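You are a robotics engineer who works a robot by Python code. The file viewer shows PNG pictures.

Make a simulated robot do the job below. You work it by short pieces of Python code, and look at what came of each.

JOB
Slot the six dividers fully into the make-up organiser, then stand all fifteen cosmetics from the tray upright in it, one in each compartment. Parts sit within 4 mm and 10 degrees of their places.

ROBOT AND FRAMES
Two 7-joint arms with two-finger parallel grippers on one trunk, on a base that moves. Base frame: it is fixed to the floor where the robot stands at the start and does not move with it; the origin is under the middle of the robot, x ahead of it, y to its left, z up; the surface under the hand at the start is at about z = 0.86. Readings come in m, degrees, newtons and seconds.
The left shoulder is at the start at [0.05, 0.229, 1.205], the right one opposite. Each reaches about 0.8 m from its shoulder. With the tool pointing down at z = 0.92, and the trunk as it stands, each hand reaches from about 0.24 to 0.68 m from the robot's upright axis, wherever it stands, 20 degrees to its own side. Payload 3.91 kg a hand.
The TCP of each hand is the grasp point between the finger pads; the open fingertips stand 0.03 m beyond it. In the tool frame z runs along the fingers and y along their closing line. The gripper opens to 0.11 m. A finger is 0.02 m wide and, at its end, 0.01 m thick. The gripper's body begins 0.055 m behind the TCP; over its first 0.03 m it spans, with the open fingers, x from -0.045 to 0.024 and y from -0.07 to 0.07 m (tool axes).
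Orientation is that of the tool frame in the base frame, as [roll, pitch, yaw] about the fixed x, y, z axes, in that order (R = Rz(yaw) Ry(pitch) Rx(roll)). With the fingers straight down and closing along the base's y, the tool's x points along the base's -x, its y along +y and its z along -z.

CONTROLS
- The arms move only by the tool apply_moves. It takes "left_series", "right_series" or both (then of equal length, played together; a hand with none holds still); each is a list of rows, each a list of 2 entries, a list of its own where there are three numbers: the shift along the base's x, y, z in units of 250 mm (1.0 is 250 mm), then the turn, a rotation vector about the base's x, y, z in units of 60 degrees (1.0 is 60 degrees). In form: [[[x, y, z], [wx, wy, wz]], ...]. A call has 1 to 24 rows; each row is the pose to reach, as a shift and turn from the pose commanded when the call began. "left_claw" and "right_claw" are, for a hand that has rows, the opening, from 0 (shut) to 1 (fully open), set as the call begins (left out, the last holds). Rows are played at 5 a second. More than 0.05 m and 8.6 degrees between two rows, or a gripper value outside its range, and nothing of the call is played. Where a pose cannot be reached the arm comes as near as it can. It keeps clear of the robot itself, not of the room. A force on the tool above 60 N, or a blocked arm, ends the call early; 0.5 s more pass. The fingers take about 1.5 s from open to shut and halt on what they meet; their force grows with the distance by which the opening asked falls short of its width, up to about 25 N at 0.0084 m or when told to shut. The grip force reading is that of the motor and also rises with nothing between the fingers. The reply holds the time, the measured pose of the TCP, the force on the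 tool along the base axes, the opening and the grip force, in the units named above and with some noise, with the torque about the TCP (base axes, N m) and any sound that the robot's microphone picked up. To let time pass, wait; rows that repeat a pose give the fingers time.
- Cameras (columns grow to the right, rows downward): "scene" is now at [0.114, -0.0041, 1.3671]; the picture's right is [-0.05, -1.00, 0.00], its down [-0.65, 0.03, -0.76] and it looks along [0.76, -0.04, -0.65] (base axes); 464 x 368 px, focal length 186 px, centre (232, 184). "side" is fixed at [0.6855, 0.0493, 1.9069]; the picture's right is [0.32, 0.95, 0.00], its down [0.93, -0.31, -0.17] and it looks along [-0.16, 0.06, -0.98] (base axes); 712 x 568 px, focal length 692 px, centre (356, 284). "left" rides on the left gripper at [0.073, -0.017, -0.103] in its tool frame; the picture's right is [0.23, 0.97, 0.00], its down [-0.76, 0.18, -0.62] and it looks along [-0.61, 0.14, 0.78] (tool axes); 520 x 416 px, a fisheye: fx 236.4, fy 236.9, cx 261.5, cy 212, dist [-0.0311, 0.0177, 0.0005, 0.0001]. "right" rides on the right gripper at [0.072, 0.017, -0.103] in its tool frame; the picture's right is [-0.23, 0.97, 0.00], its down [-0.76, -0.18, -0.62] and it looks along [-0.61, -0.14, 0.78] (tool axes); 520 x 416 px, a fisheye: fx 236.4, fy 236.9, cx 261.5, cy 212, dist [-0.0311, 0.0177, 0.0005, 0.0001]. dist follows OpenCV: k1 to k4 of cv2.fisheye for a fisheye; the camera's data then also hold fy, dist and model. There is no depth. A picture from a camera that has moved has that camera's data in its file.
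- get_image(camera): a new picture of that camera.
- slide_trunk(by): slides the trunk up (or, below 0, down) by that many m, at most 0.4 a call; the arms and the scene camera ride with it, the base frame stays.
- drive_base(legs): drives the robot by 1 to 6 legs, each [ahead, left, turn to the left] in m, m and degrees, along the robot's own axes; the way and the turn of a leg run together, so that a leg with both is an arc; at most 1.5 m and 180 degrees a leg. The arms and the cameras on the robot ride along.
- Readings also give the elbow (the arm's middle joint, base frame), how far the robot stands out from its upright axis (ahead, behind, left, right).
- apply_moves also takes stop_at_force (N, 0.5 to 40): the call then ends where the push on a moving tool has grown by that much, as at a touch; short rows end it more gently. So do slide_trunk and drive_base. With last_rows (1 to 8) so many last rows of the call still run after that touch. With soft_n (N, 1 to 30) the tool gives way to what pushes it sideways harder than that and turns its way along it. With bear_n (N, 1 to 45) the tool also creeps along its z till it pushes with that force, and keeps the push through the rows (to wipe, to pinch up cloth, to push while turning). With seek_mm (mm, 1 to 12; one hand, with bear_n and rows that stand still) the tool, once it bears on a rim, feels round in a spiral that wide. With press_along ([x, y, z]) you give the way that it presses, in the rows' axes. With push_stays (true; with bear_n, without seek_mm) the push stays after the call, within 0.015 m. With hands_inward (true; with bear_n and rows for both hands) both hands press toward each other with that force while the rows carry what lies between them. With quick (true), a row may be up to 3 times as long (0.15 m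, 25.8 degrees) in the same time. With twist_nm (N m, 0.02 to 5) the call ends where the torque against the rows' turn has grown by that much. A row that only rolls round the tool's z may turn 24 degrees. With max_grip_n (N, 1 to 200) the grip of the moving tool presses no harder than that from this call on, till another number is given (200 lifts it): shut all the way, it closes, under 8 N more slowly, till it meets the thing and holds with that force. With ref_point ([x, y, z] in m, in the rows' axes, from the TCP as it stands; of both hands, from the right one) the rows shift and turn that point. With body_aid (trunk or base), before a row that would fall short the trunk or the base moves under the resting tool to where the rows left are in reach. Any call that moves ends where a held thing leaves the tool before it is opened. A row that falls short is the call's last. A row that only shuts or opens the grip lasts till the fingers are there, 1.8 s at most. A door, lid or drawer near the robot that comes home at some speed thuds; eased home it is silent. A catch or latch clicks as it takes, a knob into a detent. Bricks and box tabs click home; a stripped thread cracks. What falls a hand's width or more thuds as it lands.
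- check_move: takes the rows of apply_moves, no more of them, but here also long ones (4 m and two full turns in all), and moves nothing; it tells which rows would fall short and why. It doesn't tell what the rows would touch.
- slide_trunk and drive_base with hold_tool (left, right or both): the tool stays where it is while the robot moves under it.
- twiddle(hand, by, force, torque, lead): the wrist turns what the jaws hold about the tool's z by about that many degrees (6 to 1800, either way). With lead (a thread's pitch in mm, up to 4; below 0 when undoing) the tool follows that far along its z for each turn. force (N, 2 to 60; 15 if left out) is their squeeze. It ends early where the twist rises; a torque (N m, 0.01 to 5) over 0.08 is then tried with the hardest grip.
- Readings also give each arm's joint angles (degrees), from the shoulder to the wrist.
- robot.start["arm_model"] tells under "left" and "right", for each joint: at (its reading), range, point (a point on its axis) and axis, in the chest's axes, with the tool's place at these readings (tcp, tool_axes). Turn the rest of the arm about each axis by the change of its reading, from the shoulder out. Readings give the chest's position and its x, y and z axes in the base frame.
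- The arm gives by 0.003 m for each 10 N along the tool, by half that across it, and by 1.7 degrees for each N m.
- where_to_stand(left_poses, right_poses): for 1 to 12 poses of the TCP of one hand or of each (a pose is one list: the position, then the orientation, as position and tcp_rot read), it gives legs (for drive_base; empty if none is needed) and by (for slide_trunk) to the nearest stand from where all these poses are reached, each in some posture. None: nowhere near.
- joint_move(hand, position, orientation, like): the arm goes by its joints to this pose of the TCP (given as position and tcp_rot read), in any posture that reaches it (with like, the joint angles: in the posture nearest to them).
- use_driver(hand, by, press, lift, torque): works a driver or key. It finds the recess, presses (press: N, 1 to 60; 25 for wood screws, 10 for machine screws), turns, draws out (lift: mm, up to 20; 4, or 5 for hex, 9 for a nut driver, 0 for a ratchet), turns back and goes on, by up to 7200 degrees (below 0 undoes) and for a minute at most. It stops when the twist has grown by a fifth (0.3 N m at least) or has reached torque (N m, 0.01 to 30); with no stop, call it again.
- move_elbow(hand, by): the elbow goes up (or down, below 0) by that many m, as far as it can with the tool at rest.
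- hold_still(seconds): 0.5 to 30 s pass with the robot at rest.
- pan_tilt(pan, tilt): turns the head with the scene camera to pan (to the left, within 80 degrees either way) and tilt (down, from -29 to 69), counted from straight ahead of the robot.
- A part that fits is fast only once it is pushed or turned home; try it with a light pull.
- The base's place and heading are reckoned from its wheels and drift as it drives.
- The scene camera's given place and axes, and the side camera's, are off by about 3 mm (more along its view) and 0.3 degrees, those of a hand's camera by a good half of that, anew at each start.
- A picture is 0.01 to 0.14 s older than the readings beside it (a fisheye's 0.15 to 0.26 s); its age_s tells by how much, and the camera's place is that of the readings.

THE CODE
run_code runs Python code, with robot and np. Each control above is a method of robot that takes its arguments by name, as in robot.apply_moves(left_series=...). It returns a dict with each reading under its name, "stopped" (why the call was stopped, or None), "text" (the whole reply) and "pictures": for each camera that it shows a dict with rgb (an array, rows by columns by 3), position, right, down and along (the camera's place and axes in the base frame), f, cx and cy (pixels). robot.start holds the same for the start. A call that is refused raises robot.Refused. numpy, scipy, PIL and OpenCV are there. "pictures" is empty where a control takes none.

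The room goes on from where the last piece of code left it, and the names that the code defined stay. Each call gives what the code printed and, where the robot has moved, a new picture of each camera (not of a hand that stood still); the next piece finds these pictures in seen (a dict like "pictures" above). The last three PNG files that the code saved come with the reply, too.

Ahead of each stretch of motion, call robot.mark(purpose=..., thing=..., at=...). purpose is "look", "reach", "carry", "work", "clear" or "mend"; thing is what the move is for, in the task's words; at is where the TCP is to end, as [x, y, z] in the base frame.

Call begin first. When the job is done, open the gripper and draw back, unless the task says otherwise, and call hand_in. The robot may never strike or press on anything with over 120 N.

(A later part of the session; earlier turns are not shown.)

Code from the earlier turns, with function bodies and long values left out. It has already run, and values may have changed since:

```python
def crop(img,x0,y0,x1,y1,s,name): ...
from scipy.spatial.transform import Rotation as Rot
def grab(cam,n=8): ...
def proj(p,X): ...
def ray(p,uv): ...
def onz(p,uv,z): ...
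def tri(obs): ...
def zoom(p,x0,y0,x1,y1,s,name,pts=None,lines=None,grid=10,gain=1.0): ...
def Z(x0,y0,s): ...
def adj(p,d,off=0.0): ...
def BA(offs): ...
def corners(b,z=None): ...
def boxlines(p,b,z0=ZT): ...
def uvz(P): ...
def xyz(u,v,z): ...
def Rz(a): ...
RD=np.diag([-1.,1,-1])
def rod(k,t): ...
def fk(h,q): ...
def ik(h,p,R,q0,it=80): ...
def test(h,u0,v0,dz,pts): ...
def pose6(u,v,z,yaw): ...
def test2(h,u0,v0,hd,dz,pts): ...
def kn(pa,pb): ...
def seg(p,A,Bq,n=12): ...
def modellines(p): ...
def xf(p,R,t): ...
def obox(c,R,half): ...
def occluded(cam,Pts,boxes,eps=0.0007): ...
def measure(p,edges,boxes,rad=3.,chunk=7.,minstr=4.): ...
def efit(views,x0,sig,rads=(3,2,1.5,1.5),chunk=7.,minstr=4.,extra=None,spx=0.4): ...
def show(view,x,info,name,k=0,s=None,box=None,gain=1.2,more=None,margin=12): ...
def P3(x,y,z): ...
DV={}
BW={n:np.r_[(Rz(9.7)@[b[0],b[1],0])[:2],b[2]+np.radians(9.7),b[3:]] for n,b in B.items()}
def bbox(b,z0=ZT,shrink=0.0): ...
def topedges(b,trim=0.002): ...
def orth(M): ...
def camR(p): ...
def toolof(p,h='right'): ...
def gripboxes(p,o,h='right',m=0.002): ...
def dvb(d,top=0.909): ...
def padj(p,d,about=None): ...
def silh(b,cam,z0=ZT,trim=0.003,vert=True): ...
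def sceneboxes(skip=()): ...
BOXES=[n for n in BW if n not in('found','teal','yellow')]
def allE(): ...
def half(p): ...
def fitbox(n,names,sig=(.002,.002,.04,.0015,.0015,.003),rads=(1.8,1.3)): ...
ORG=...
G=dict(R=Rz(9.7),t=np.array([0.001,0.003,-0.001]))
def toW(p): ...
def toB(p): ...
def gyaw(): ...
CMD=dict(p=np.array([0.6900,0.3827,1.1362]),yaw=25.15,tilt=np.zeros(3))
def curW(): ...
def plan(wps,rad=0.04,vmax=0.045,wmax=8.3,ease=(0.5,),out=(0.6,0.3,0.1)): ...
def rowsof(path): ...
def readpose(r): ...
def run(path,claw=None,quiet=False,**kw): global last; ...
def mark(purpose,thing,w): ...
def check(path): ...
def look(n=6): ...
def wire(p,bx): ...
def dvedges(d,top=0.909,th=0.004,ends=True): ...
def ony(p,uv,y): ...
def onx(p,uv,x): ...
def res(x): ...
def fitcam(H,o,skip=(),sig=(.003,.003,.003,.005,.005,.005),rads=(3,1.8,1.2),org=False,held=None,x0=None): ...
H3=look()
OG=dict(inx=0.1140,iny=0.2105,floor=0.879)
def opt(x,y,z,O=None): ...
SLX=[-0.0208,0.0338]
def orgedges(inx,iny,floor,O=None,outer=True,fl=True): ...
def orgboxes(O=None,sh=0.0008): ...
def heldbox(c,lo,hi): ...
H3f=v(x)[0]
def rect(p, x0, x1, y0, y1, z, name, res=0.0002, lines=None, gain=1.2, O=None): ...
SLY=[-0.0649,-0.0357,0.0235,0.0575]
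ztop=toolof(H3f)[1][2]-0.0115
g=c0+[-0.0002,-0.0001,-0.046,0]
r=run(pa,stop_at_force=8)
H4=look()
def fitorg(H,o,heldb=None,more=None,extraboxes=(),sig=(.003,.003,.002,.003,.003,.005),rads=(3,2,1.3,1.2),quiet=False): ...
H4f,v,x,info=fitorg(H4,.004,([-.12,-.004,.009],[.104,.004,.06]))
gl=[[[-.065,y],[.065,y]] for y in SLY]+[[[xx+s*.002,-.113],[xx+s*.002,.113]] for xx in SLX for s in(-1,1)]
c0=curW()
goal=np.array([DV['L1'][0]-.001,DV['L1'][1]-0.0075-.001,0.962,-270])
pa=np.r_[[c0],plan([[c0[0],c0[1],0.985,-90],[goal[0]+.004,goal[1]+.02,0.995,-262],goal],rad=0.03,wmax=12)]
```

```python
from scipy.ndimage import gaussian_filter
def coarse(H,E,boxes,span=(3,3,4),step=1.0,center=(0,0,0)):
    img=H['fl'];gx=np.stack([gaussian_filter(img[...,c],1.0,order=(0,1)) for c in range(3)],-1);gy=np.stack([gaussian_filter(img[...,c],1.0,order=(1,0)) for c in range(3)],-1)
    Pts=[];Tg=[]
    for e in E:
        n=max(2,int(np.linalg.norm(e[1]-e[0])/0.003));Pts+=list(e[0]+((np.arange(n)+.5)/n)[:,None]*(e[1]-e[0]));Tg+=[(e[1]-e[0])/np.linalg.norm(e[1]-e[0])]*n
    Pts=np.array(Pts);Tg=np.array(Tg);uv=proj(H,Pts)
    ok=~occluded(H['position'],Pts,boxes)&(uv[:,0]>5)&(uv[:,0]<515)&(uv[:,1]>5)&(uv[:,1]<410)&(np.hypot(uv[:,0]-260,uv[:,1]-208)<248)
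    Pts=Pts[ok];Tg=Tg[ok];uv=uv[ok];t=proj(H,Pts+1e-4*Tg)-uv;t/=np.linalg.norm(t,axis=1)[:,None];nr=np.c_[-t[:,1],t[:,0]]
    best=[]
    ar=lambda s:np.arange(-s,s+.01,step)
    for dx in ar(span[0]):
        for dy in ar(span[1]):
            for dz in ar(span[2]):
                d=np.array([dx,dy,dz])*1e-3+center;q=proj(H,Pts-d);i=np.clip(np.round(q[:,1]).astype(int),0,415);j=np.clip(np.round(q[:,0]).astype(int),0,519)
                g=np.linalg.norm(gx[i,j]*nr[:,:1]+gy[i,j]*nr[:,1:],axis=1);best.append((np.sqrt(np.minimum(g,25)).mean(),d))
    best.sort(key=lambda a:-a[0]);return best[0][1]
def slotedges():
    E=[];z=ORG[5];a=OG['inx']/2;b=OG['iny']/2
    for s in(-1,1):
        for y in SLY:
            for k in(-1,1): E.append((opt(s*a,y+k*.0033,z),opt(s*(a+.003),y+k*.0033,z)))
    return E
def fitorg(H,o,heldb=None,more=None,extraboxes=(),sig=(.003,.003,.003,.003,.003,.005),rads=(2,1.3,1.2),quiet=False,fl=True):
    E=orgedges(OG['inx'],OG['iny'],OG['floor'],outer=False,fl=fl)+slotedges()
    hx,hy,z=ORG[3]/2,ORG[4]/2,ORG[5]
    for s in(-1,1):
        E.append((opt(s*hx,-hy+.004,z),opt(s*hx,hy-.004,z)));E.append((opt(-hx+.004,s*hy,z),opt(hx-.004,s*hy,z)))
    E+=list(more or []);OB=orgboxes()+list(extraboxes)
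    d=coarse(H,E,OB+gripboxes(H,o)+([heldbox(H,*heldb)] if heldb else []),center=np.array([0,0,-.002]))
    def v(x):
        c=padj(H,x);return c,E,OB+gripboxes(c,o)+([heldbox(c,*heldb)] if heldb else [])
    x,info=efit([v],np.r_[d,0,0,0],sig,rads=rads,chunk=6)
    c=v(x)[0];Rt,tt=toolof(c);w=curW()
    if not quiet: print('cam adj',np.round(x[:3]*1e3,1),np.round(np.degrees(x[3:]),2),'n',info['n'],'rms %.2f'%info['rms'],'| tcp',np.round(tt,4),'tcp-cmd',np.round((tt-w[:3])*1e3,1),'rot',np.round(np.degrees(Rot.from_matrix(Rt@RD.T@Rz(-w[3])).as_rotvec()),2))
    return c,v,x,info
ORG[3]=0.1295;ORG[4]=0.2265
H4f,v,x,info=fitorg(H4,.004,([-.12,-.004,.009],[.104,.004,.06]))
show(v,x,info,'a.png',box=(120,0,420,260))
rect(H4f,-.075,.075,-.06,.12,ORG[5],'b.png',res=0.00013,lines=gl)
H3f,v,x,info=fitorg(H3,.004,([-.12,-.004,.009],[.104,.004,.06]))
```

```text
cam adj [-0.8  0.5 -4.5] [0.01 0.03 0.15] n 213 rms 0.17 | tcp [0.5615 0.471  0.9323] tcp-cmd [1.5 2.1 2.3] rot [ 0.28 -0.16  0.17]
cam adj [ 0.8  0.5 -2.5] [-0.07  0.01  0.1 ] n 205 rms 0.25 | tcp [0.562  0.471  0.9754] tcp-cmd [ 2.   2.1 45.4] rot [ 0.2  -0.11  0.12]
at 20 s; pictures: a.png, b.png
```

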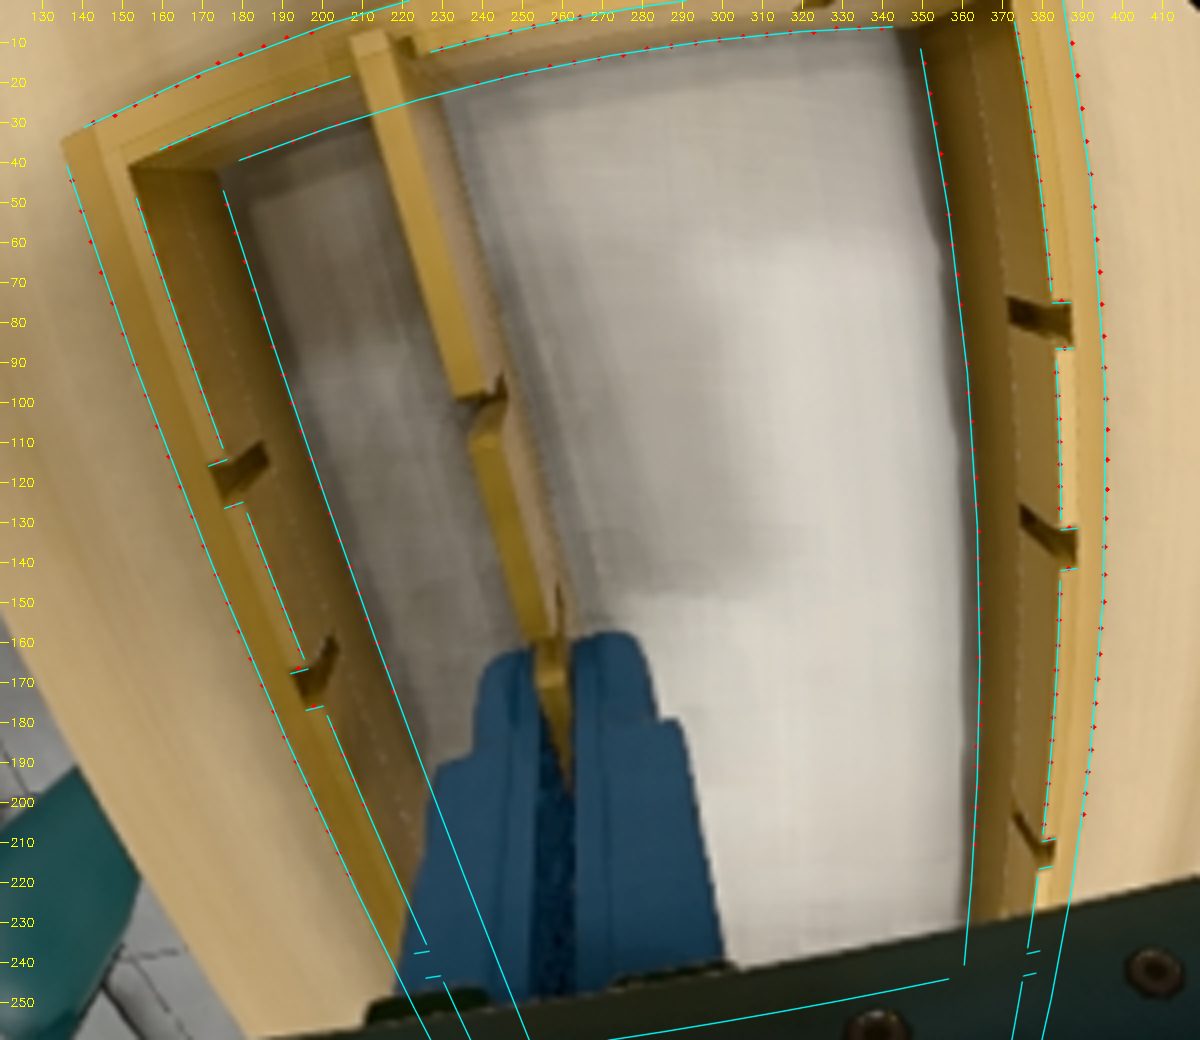

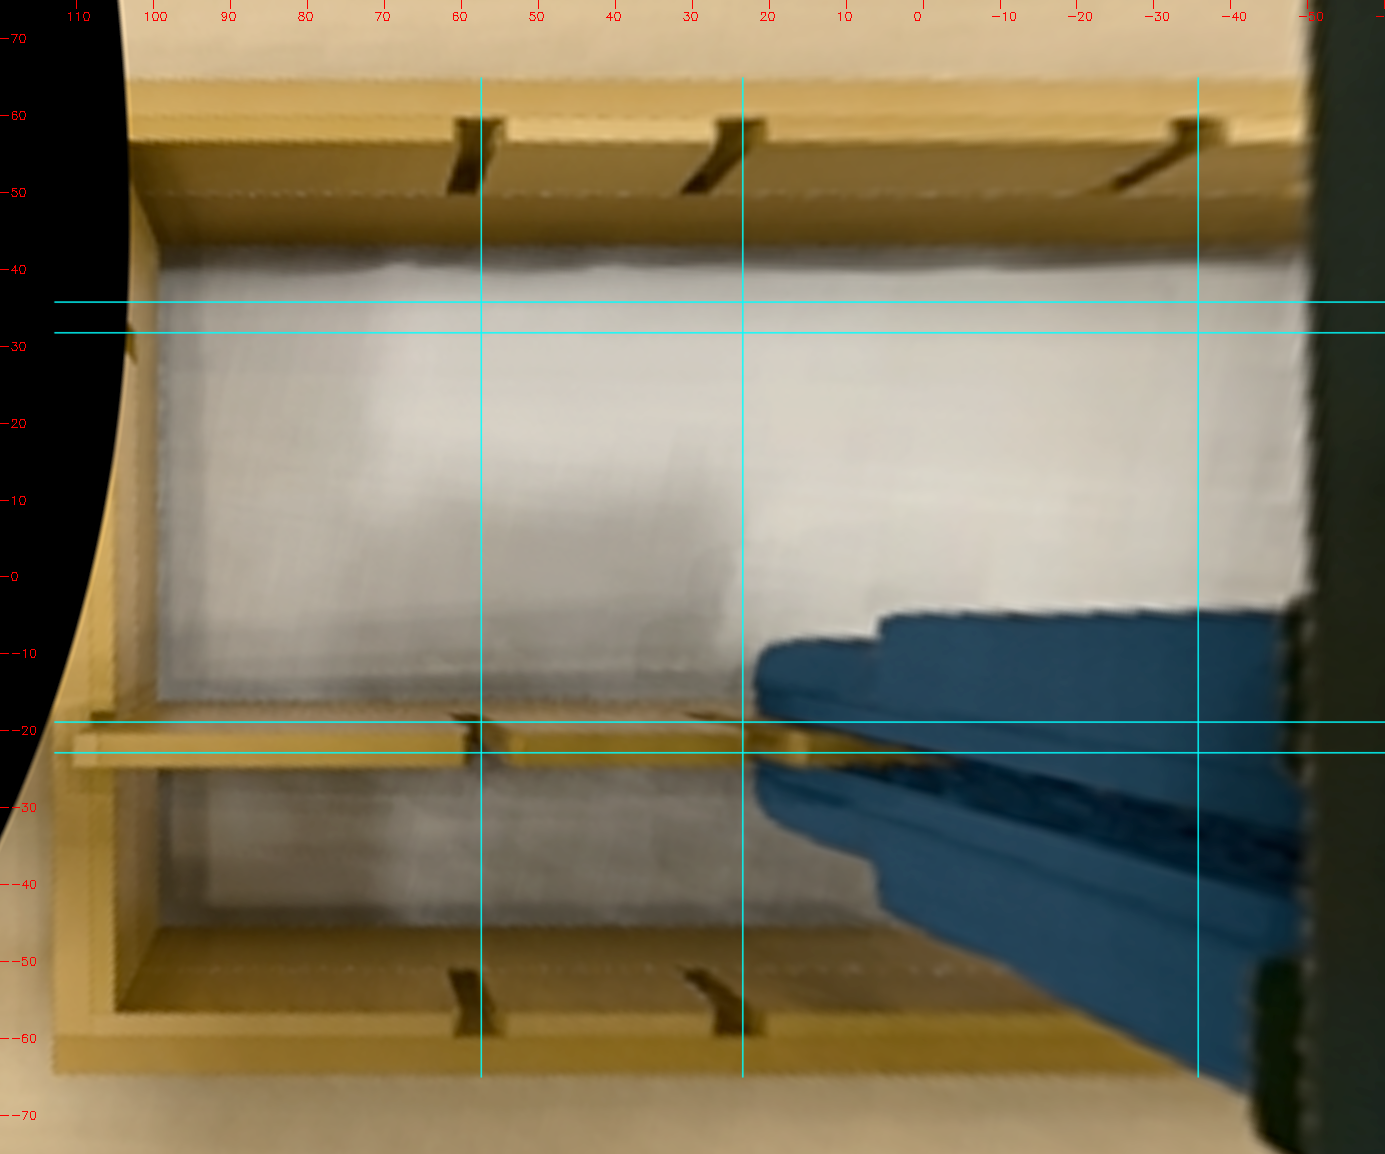

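```python
CMD['p']=CMD['p']+G['R'].T@np.array([.0013,.0016,0]);G['t']=G['t']+[.0007,.0005,0]
c0=curW()
mark('clear','long divider 1',c0+[0,0,.05,0])
r=run([c0],claw=0.022)
goal=np.array([DV['L1'][0],DV['L1'][1]-0.0075,0.962,-270])
mark('reach','long divider 2',goal)
pa=plan([[c0[0],c0[1],0.985,-90],[goal[0]+.004,goal[1]+.02,0.995,-262],goal],rad=0.03,wmax=12)
r=run(pa,quick=True)
del DV['L2']
H=look()
def fitcam(H,o,skip=(),sig=(.003,.003,.003,.005,.005,.005),rads=(2,1.4,1.2),heldb=None,quiet=False,extraE=(),extraB=()):
    E=[e for n in BW if n not in skip and n in BOXES for e in silh(BW[n],None,trim=0.002)]+list(extraE)
    for n in DV:
        if n not in skip: E+=dvedges(DV[n],0.9075,0.0042,ends=True)
    SB=sceneboxes(skip)+list(extraB)
    hb=lambda c:[heldbox(c,*heldb)] if heldb else []
    d=coarse(H,E,SB+gripboxes(H,o)+hb(H),center=np.array([0,0,-.002]))
    def v(x):
        c=padj(H,x);return c,E,SB+gripboxes(c,o)+hb(c)
    x,info=efit([v],np.r_[d,0,0,0],sig,rads=rads,chunk=6)
    c=v(x)[0];Rt,tt=toolof(c);w=curW()
    if not quiet: print('cam adj',np.round(x[:3]*1e3,1),np.round(np.degrees(x[3:]),2),'n',info['n'],'rms %.2f'%info['rms'],'| tcp',np.round(tt,4),'tcp-cmd',np.round((tt-w[:3])*1e3,1),'rot',np.round(np.degrees(Rot.from_matrix(Rt@RD.T@Rz(-w[3])).as_rotvec()),2))
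    return c,v,x,info
H5=H;H5f,v,x,info=fitcam(H,.022)
show(v,x,info,'a.png',box=(0,0,420,270))
```

```text
t=21.5 rows=1 err mm [-1.4  0.3  2.6] yaw 0.10 tilt [0.2 0.1] F [ 0.9 -0.3 -0.3] T [ 0.01 -0.03 -0.01] open 0.0219 grip 0.0 q [  78.   42.  -88.   98. -100.   85.    1.] chest z 1.2034
  >> None ["right joints allow a turn about the tool's z of: [170.0, -170.0]"]
t=25.7 rows=19 err mm [-0.5 -0.9  0.3] yaw 0.20 tilt [-0.  0.] F [-0.3 -0.1 -0.2] T [-0.    0.01 -0.03] open 0.0219 grip 0.0 q [ 72. 105. -86. 137. -97.  78. 158.] chest z 1.2002
  >> None ["right joints allow a turn about the tool's z of: [10.0, -330.0]"]
cam adj [ 2.   0.1 -0. ] [-0.16 -0.25  0.66] n 320 rms 0.38 | tcp [0.4954 0.1753 0.964 ] tcp-cmd [ 0.2 -0.5  2. ] rot [-0.17 -0.07  0.82]
at 26 s; pictures: scene, right, side, a.png
```

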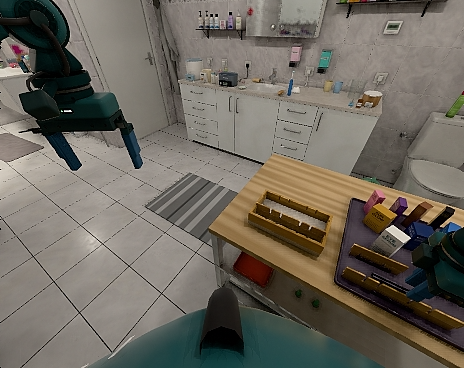

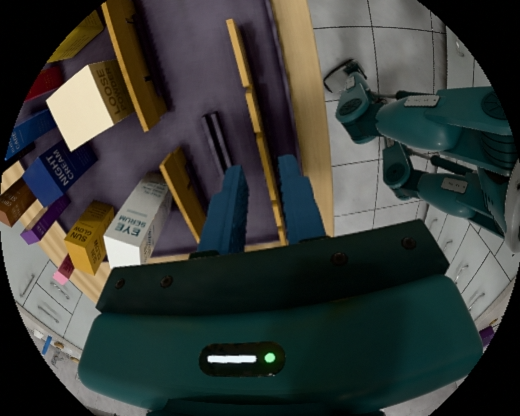

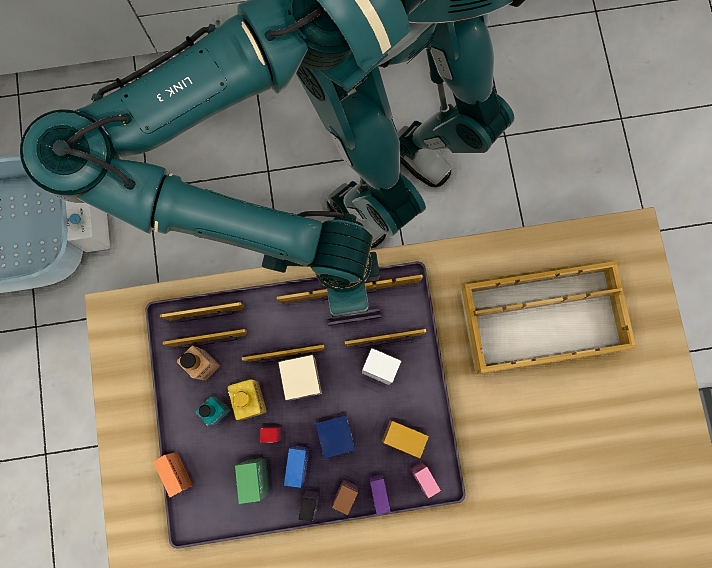

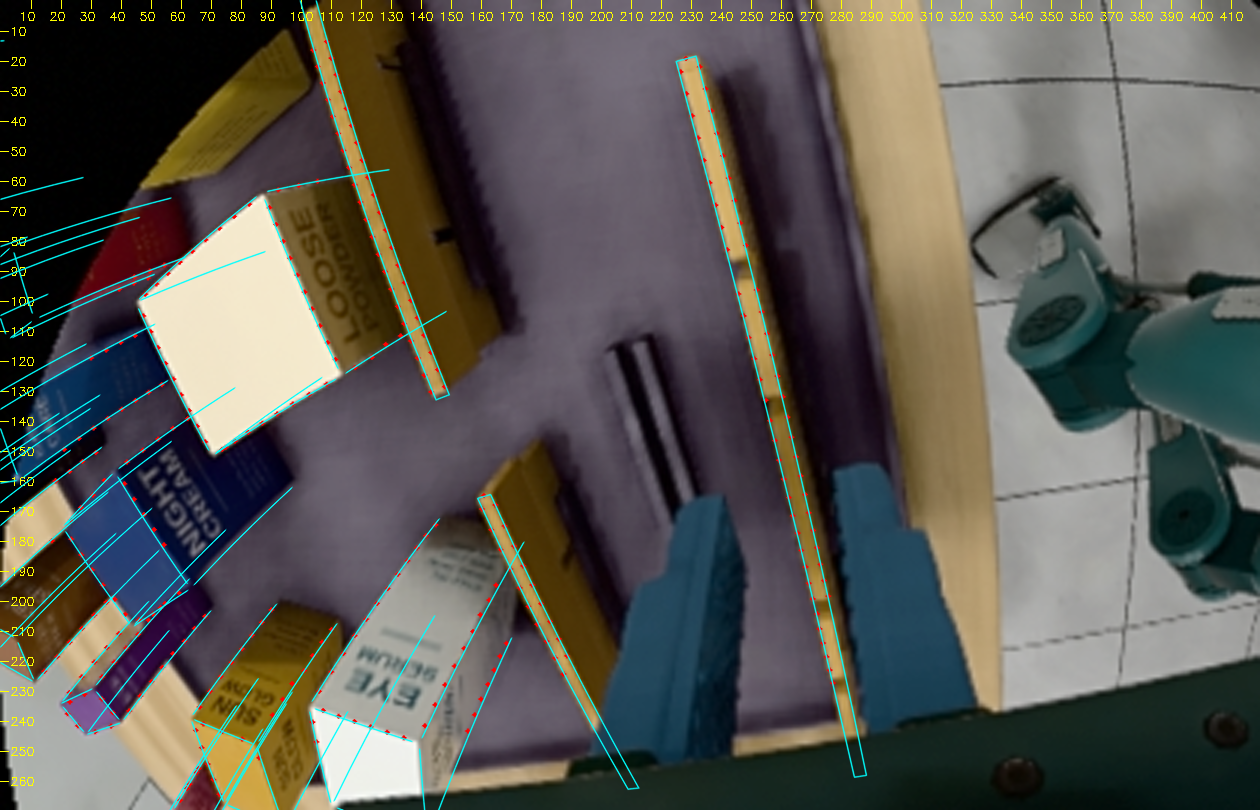

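```python
g=np.array([DV['L1'][0],DV['L1'][1]-0.0075,0.9195,-270])
mark('reach','long divider 2',g)
r=run(plan([g],vmax=0.02,out=(0.6,0.2)))
r=run([g],claw=0.0)
H6=look();H6f,v,x,info=fitcam(H6,.004,skip=('L1',),heldb=([-.12,-.004,.009],[.104,.004,.06]))
show(v,x,info,'a.png',box=(0,0,420,270),more=[(seg(H6f,*e),(255,0,255)) for e in dvedges(DV['L1'],0.9075)])
c0=curW()
g=np.array([0.5825+SLX[1],0.4708,0.990,-90])
pa=plan([[c0[0],c0[1],0.975,-270],[c0[0]+.012,c0[1]+.05,1.035,-252],[0.58,0.40,1.035,-125],[g[0],g[1],1.02,-90],g],rad=0.03,wmax=11.5,ease=(0.4,),out=(0.6,0.25,0.05));print(np.round(pa,3),len(pa));check(pa)
```

```text
t=26.8 rows=4 err mm [-0.4  0.   0.3] yaw 0.20 tilt [-0.  0.] F [0.1 0.  0.1] T [-0.01  0.05  0.05] open 0.0219 grip 0.1 q [  68.  102.  -92.  135. -104.   70.  160.] chest z 1.2002
  >> None ["right joints allow a turn about the tool's z of: [10.0, -330.0]"]
t=27.5 rows=1 err mm [-0.6  0.   0.2] yaw 0.20 tilt [-0.   0.1] F [ 0.4 -0.   0.4] T [ 0.    0.04 -0.03] open 0.0034 grip 25.2 q [  68.  102.  -92.  135. -104.   70.  160.] chest z 1.2002
  >> None ["right joints allow a turn about the tool's z of: [10.0, -330.0]"]
cam adj [ 0.2 -1.3 -0.1] [-0.19  0.04 -0.05] n 172 rms 0.42 | tcp [0.4939 0.1739 0.9216] tcp-cmd [-1.3 -1.9  2.1] rot [-0.3   0.35  0.2 ]
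[[ 4.95000e-01  1.76000e-01  9.37000e-01 -2.70000e+02]
 [ 4.97000e-01  1.84000e-01  9.81000e-01 -2.67093e+02]
 [ 5.04000e-01  2.10000e-01  1.01600e+00 -2.57435e+02]
 [ 5.11000e-01  2.32000e-01  1.03100e+00 -2.45968e+02]
 [ 5.17000e-01  2.50000e-01  1.03500e+00 -2.34501e+02]
 [ 5.24000e-01  2.66000e-01  1.03500e+00 -2.23033e+02]
 [ 5.30000e-01  2.81000e-01  1.03500e+00 -2.11566e+02]
 [ 5.37000e-01  2.97000e-01  1.03500e+00 -2.00099e+02]
 [ 5.44000e-01  3.13000e-01  1.03500e+00 -1.88632e+02]
 [ 5.50000e-01  3.28000e-01  1.03500e+00 -1.77165e+02]
 [ 5.57000e-01  3.44000e-01  1.03500e+00 -1.65698e+02]
 [ 5.63000e-01  3.60000e-01  1.03500e+00 -1.54231e+02]
 [ 5.70000e-01  3.76000e-01  1.03500e+00 -1.42764e+02]
 [ 5.77000e-01  3.93000e-01  1.03400e+00 -1.31296e+02]
 [ 5.86000e-01  4.11000e-01  1.03200e+00 -1.19829e+02]
 [ 5.97000e-01  4.34000e-01  1.02800e+00 -1.08362e+02]
 [ 6.09000e-01  4.57000e-01  1.02100e+00 -9.68950e+01]
 [ 6.16000e-01  4.69000e-01  1.00300e+00 -9.06860e+01]
 [ 6.16000e-01  4.71000e-01  9.92000e-01 -9.00090e+01]
 [ 6.16000e-01  4.71000e-01  9.90000e-01 -9.00000e+01]] 20
every row is in reach
at 28 s; pictures: scene, right, side, a.png
```

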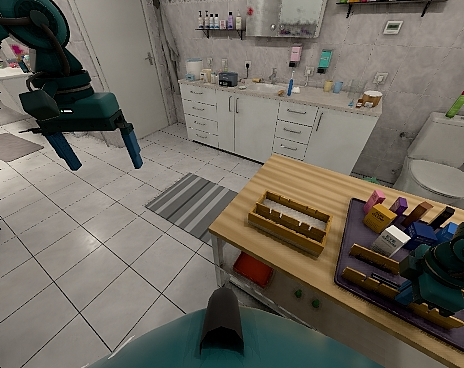

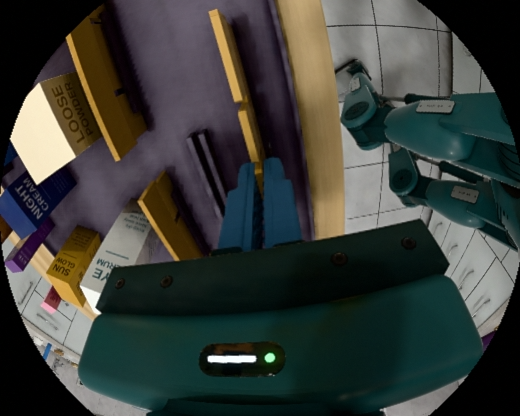

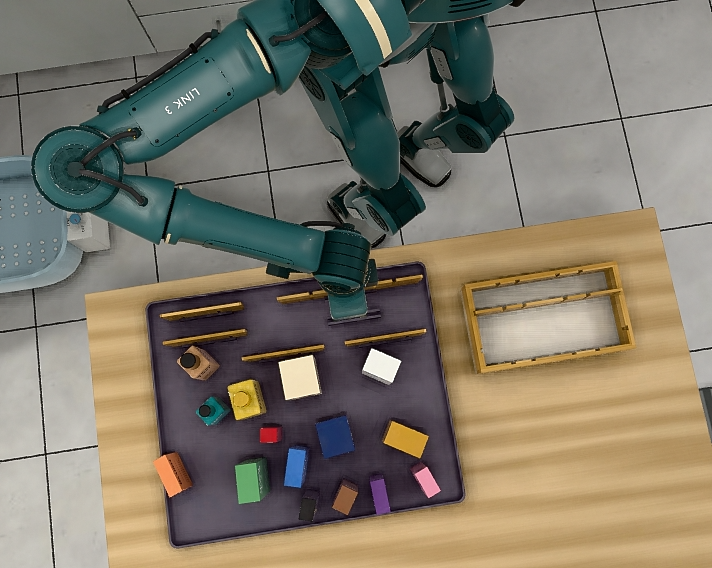

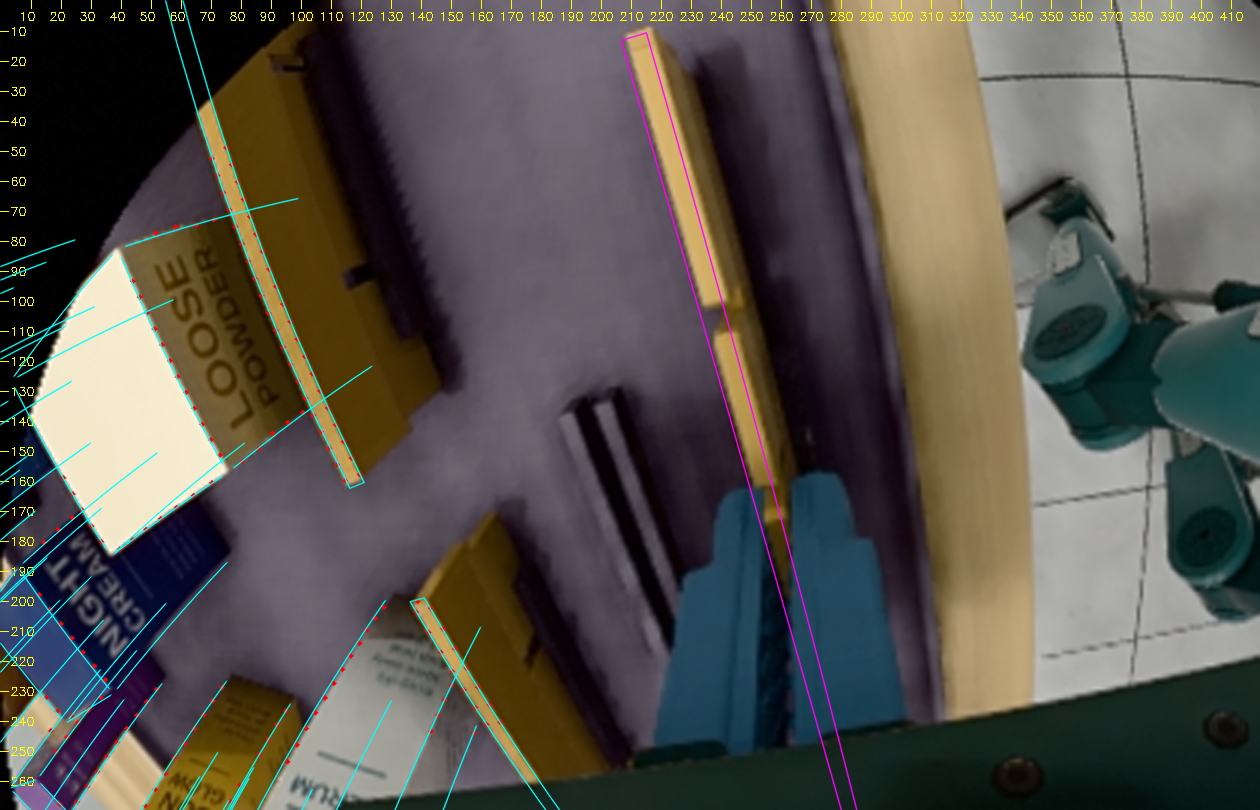

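```python
g=np.array([0.5825+SLX[1],0.4708,0.977,-90])
mark('carry','long divider 2',np.r_[g[:2],0.932])
pa=plan([[c0[0],c0[1],0.975,-270],[c0[0]+.012,c0[1]+.05,1.035,-252],[0.58,0.40,1.035,-125],[g[0],g[1],1.015,-90],g],rad=0.03,wmax=11.5,ease=(0.4,),out=(0.6,0.25,0.04))
r=run(pa,quick=True)
H7=look()
def placed_div(kind,pos,top=0.921):
    # returns box and top edges of a seated divider
    if kind=='L': A,Bq=opt(pos,-.108,top),opt(pos,.108,top);half=[.0014,.108,.022]
    else: A,Bq=opt(-.0595,pos,top),opt(.0595,pos,top);half=[.0595,.0014,.022]
    return obox((A+Bq)/2-[0,0,.0225],Rz(np.degrees(ORG[2])),half)
PD=[placed_div('L',SLX[0])]
H7f,v,x,info=fitorg(H7,.004,([-.12,-.004,.009],[.104,.004,.06]),extraboxes=PD)
show(v,x,info,'a.png',box=(90,0,340,270))
ztop=toolof(H7f)[1][2]-0.0115
gl=[[[-.065,y],[.065,y]] for y in SLY]+[[[xx+s*.002,-.113],[xx+s*.002,.113]] for xx in SLX for s in(-1,1)]+[[[-.065,y],[.065,y]] for y in(.1053,.1082)]
rect(H7f,.015,0.055,-.005,.118,ztop,'b.png',res=0.00008,lines=gl)
rect(H7f,-.04,0.0,-.06,.118,0.921,'c.png',res=0.00012,lines=gl)
```

```text
t=32.2 rows=21 err mm [-2.  -0.7  0.5] yaw -0.40 tilt [-0.  -0.2] F [-0.3  0.2  0.5] T [ 0.01  0.02 -0.01] open 0.0032 grip 25.0 q [ 80.  42. -81.  88. -98.  91.  -9.] chest z 1.2051
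  >> None ["right joints allow a turn about the tool's z of: [180.0, -160.0]"]
cam adj [-0.2 -1.1 -3.1] [ 0.09 -0.05  0.12] n 204 rms 0.30 | tcp [0.616  0.471  0.9768] tcp-cmd [-0.3  0.2 -0.2] rot [ 0.18 -0.42 -0.19]
at 32 s; pictures: scene, right, side, a.png, b.png, c.png
```

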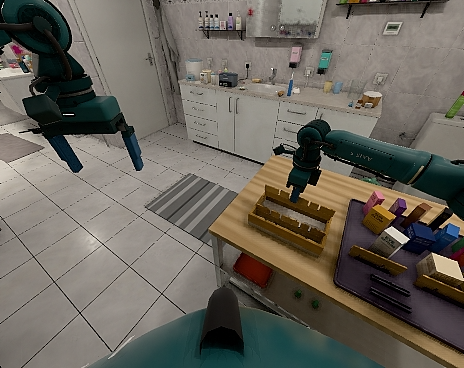

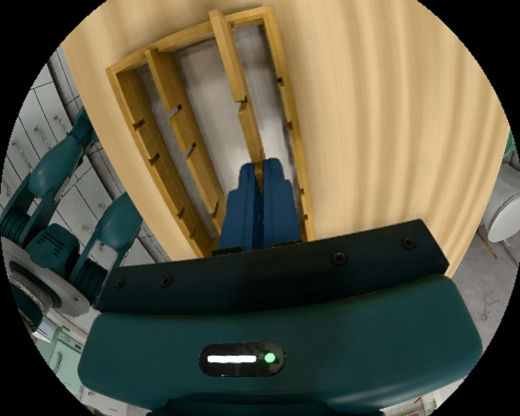

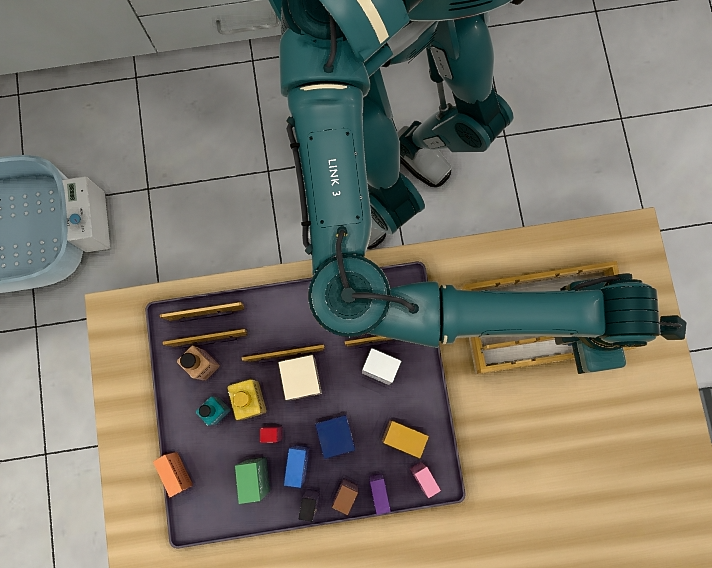

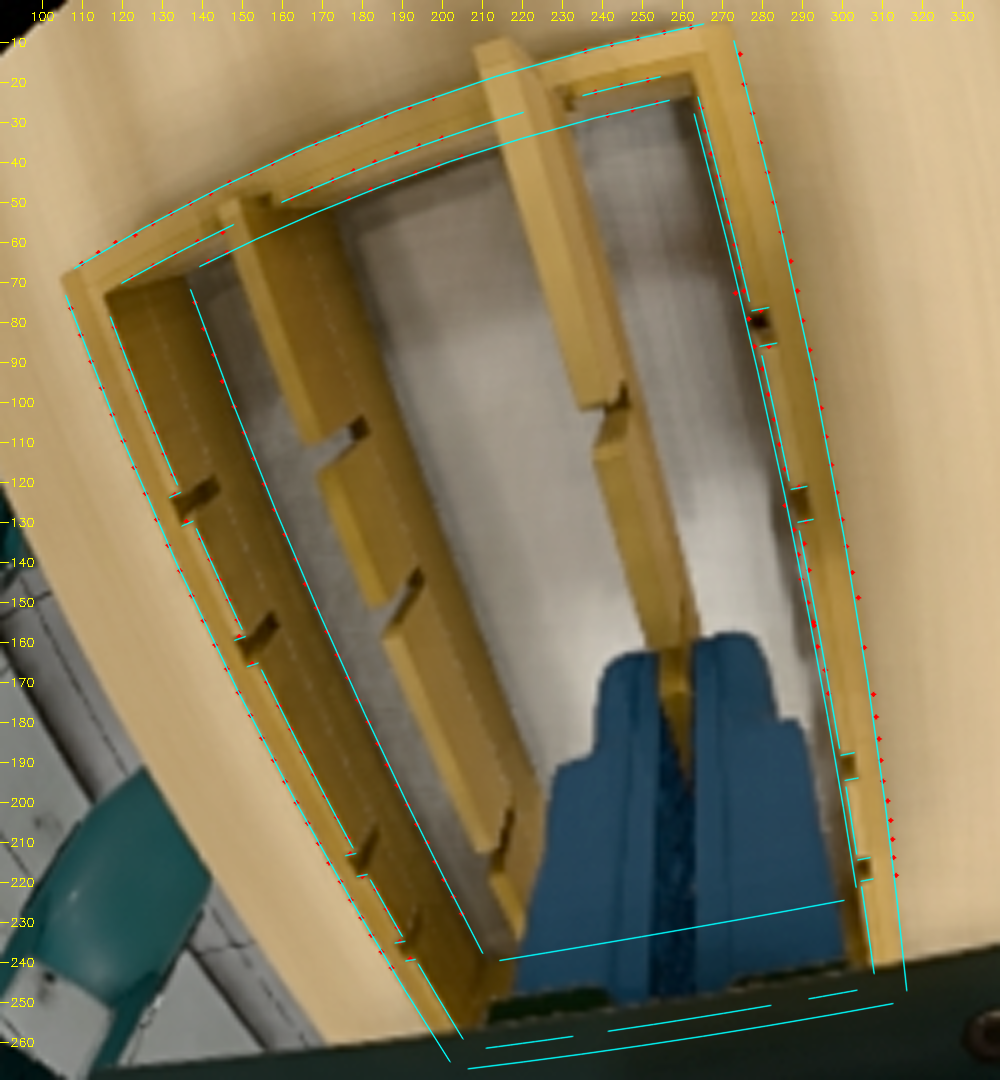

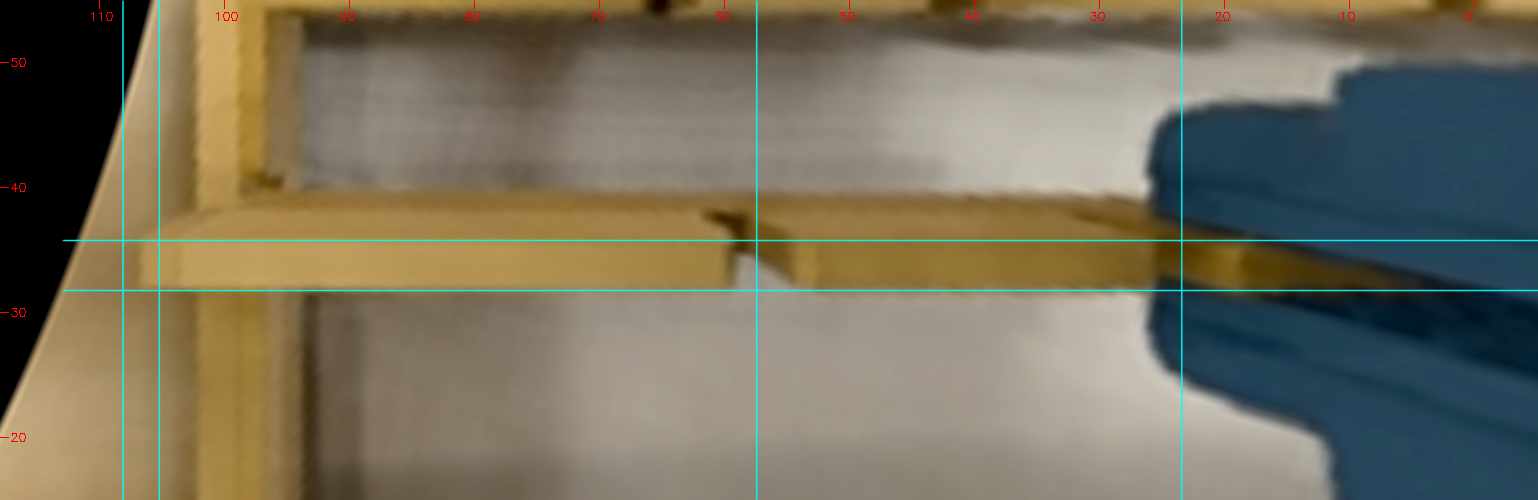

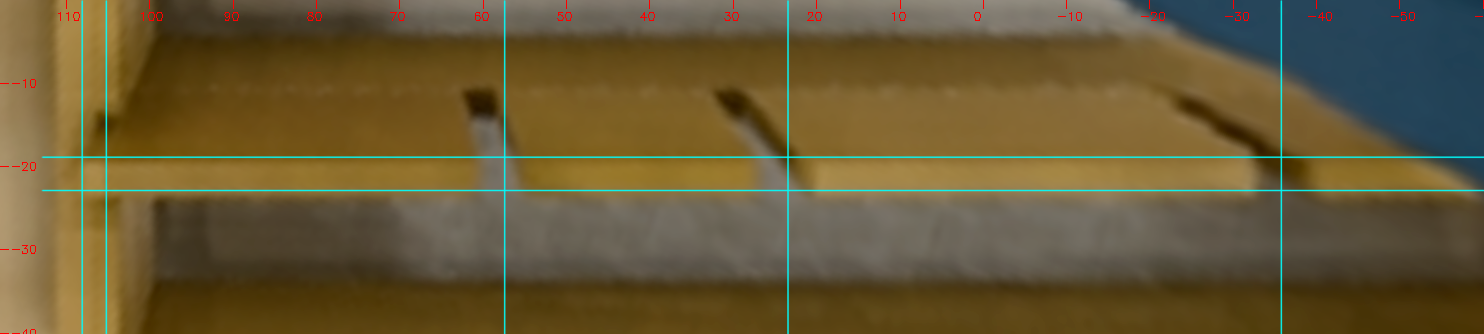

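```python
def insert(d,dz,n=None,force=8,first=0.003,**kw):
    c0=curW();d=np.array([d[0],d[1],0,d[2]],float)
    n=n or int(np.ceil((dz-first)/0.005))
    pa=[c0+d-[0,0,first,0]]+[c0+d-[0,0,first+(dz-first)*f,0] for f in np.linspace(0,1,n+1)[1:]]
    return run(np.array(pa),stop_at_force=force,**kw)
r=insert([0,0.00145,0.3],0.047)
print(toW(r['right_position']),curW())
H8=look();H8f,v,x,info=fitorg(H8,.004,([-.12,-.004,.009],[.104,.004,.06]),extraboxes=PD)
show(v,x,info,'a.png',box=(60,0,340,270))
```

```text
t=34.5 rows=10 err mm [-0.6  0.2  2.3] yaw -0.10 tilt [ 0.  -0.3] F [-0.3 -2.2  6.3] T [-0.13  0.01 -0.04] open 0.0032 grip 24.6 q [  76.   40.  -83.   86. -101.   87.  -10.] chest z 1.2042
  >> None ["right joints allow a turn about the tool's z of: [180.0, -160.0]"]
[0.61566432 0.47245084 0.9323    ] [  0.6163    0.47225   0.93    -89.7    ]
cam adj [-1.  -1.5 -1. ] [ 0.09 -0.11  0.13] n 217 rms 0.24 | tcp [0.6159 0.4717 0.9341] tcp-cmd [-0.4 -0.6  4.1] rot [ 0.16 -0.57 -0.06]
at 35 s; pictures: scene, right, side, a.png
```

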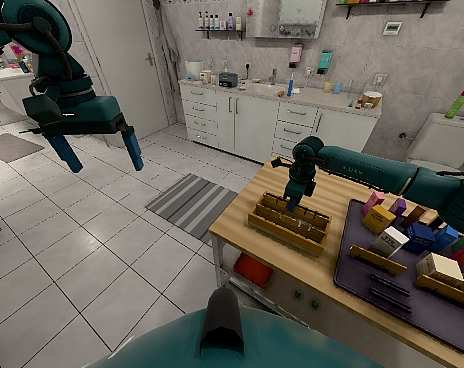

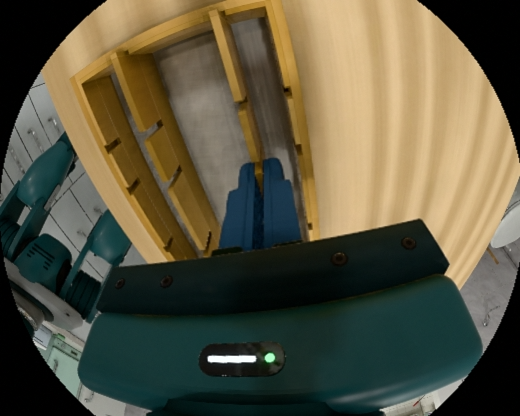

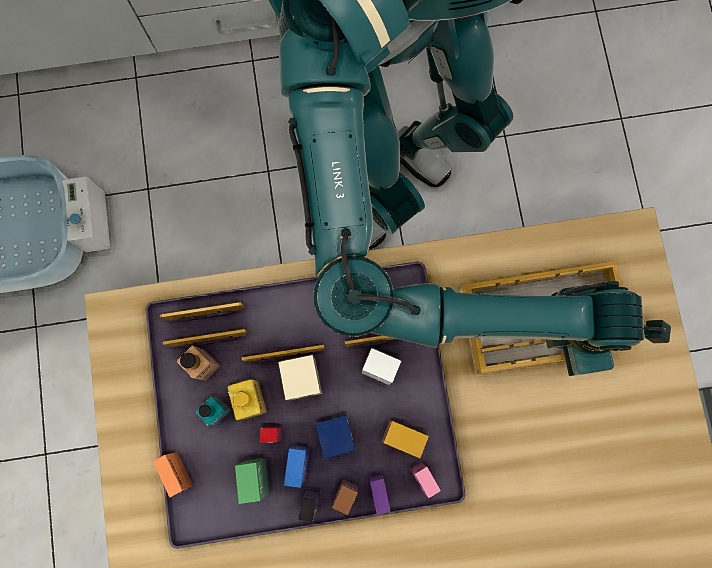

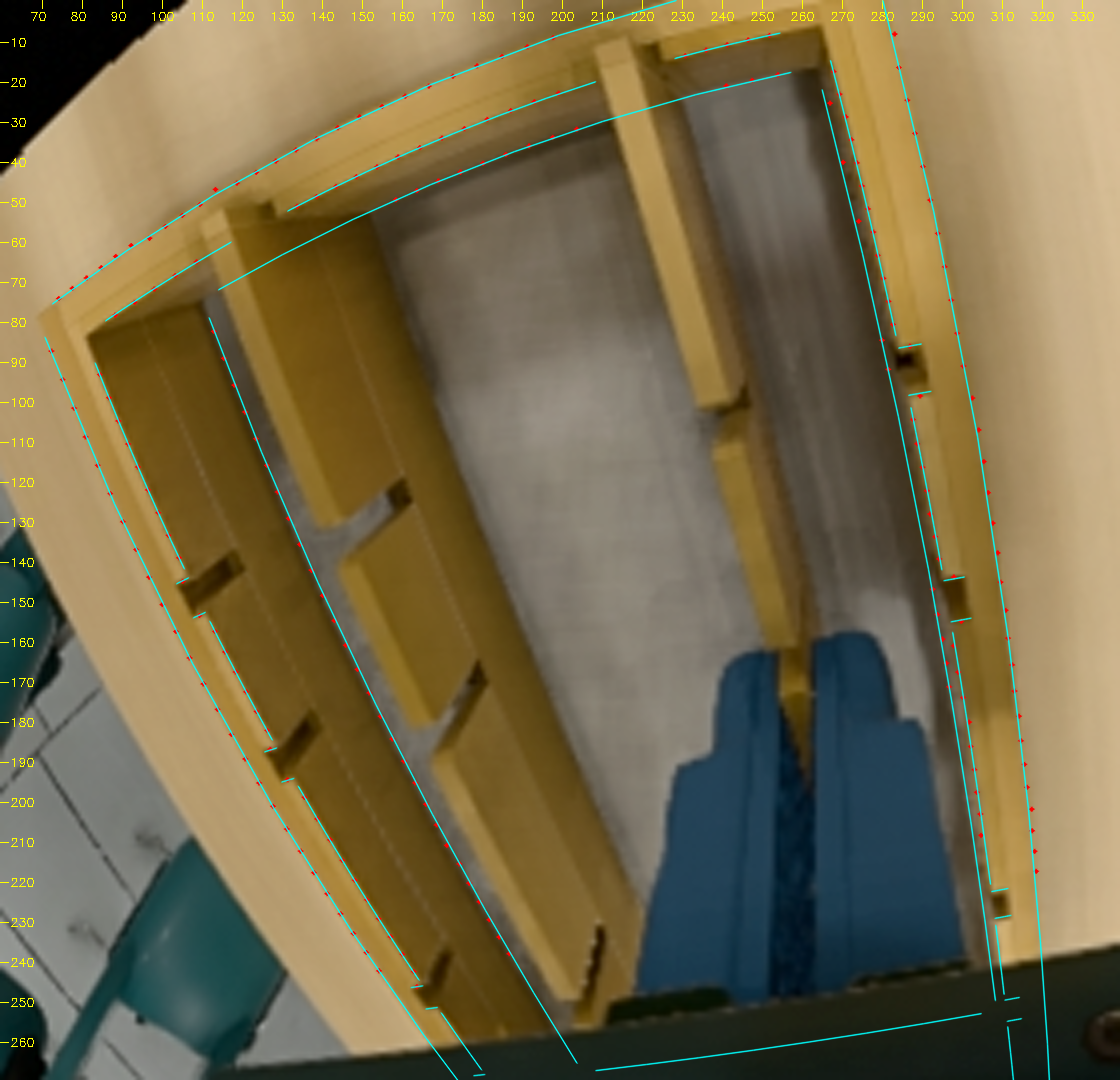

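```python
del DV['L1'];PD.append(placed_div('L',SLX[1]))
c0=curW()
mark('clear','long divider 2',c0+[0,0,.05,0])
r=run([c0],claw=0.014)
g=np.array([DV['S4'][0],DV['S4'][1]+0.007,0.9195,-90])
mark('reach','short divider 1',g)
pa=plan([[c0[0],c0[1],0.985,-90],[g[0],0.29,0.985,-90],[g[0],g[1],0.975,-90],g],rad=0.028,out=(0.6,0.35,0.1));print(np.round(pa,3))
r=run(pa)
r=run([g],claw=0.0)
H9=look();HB=([-.07,-.004,.009],[.058,.004,.06])
H9f,v,x,info=fitcam(H9,.004,skip=('S4',),heldb=HB)
show(v,x,info,'a.png',box=(100,0,520,270),more=[(seg(H9f,*e),(255,0,255)) for e in dvedges(DV['S4'],0.9075)])
```

```text
t=35.5 rows=1 err mm [-0.7  0.3  2.3] yaw -0.10 tilt [ 0.  -0.2] F [-0.6  0.9 -0.2] T [ 0.05  0.01 -0.02] open 0.0135 grip 0.0 q [  76.   41.  -83.   86. -101.   87.  -10.] chest z 1.2041
  >> None ["right joints allow a turn about the tool's z of: [180.0, -160.0]"]
[[  0.616   0.472   0.952 -89.822]
 [  0.611   0.45    0.985 -89.999]
 [  0.601   0.406   0.985 -90.   ]
 [  0.592   0.362   0.985 -90.   ]
 [  0.582   0.319   0.985 -90.   ]
 [  0.576   0.274   0.982 -90.   ]
 [  0.575   0.234   0.966 -90.   ]
 [  0.575   0.23    0.94  -90.   ]
 [  0.575   0.23    0.924 -90.   ]
 [  0.575   0.23    0.92  -90.   ]]
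t=37.8 rows=10 err mm [-0.2 -0.7  0.6] yaw 0.30 tilt [ 0.1 -0.1] F [-0.5 -0.5  0.4] T [0.01 0.01 0.  ] open 0.0135 grip 0.0 q [  65.   85.  -83.  118. -100.   76.  -21.] chest z 1.2041
  >> None ["right joints allow a turn about the tool's z of: [190.0, -150.0]"]
t=38.4 rows=1 err mm [-0.2 -0.6  0.6] yaw 0.30 tilt [ 0.1 -0.1] F [ 0.6 -0.4  0.7] T [-0.01  0.03  0.06] open 0.0032 grip 25.1 q [  65.   85.  -83.  118. -100.   76.  -21.] chest z 1.2041
  >> None ["right joints allow a turn about the tool's z of: [190.0, -150.0]"]
cam adj [-1.2 -1.  -1.8] [ 0.03 -0.15 -0.11] n 77 rms 0.28 | tcp [0.5748 0.2303 0.9193] tcp-cmd [-0.5  0.4 -0.2] rot [ 0.05 -0.31  0.12]
at 38 s; pictures: scene, right, side, a.png
```

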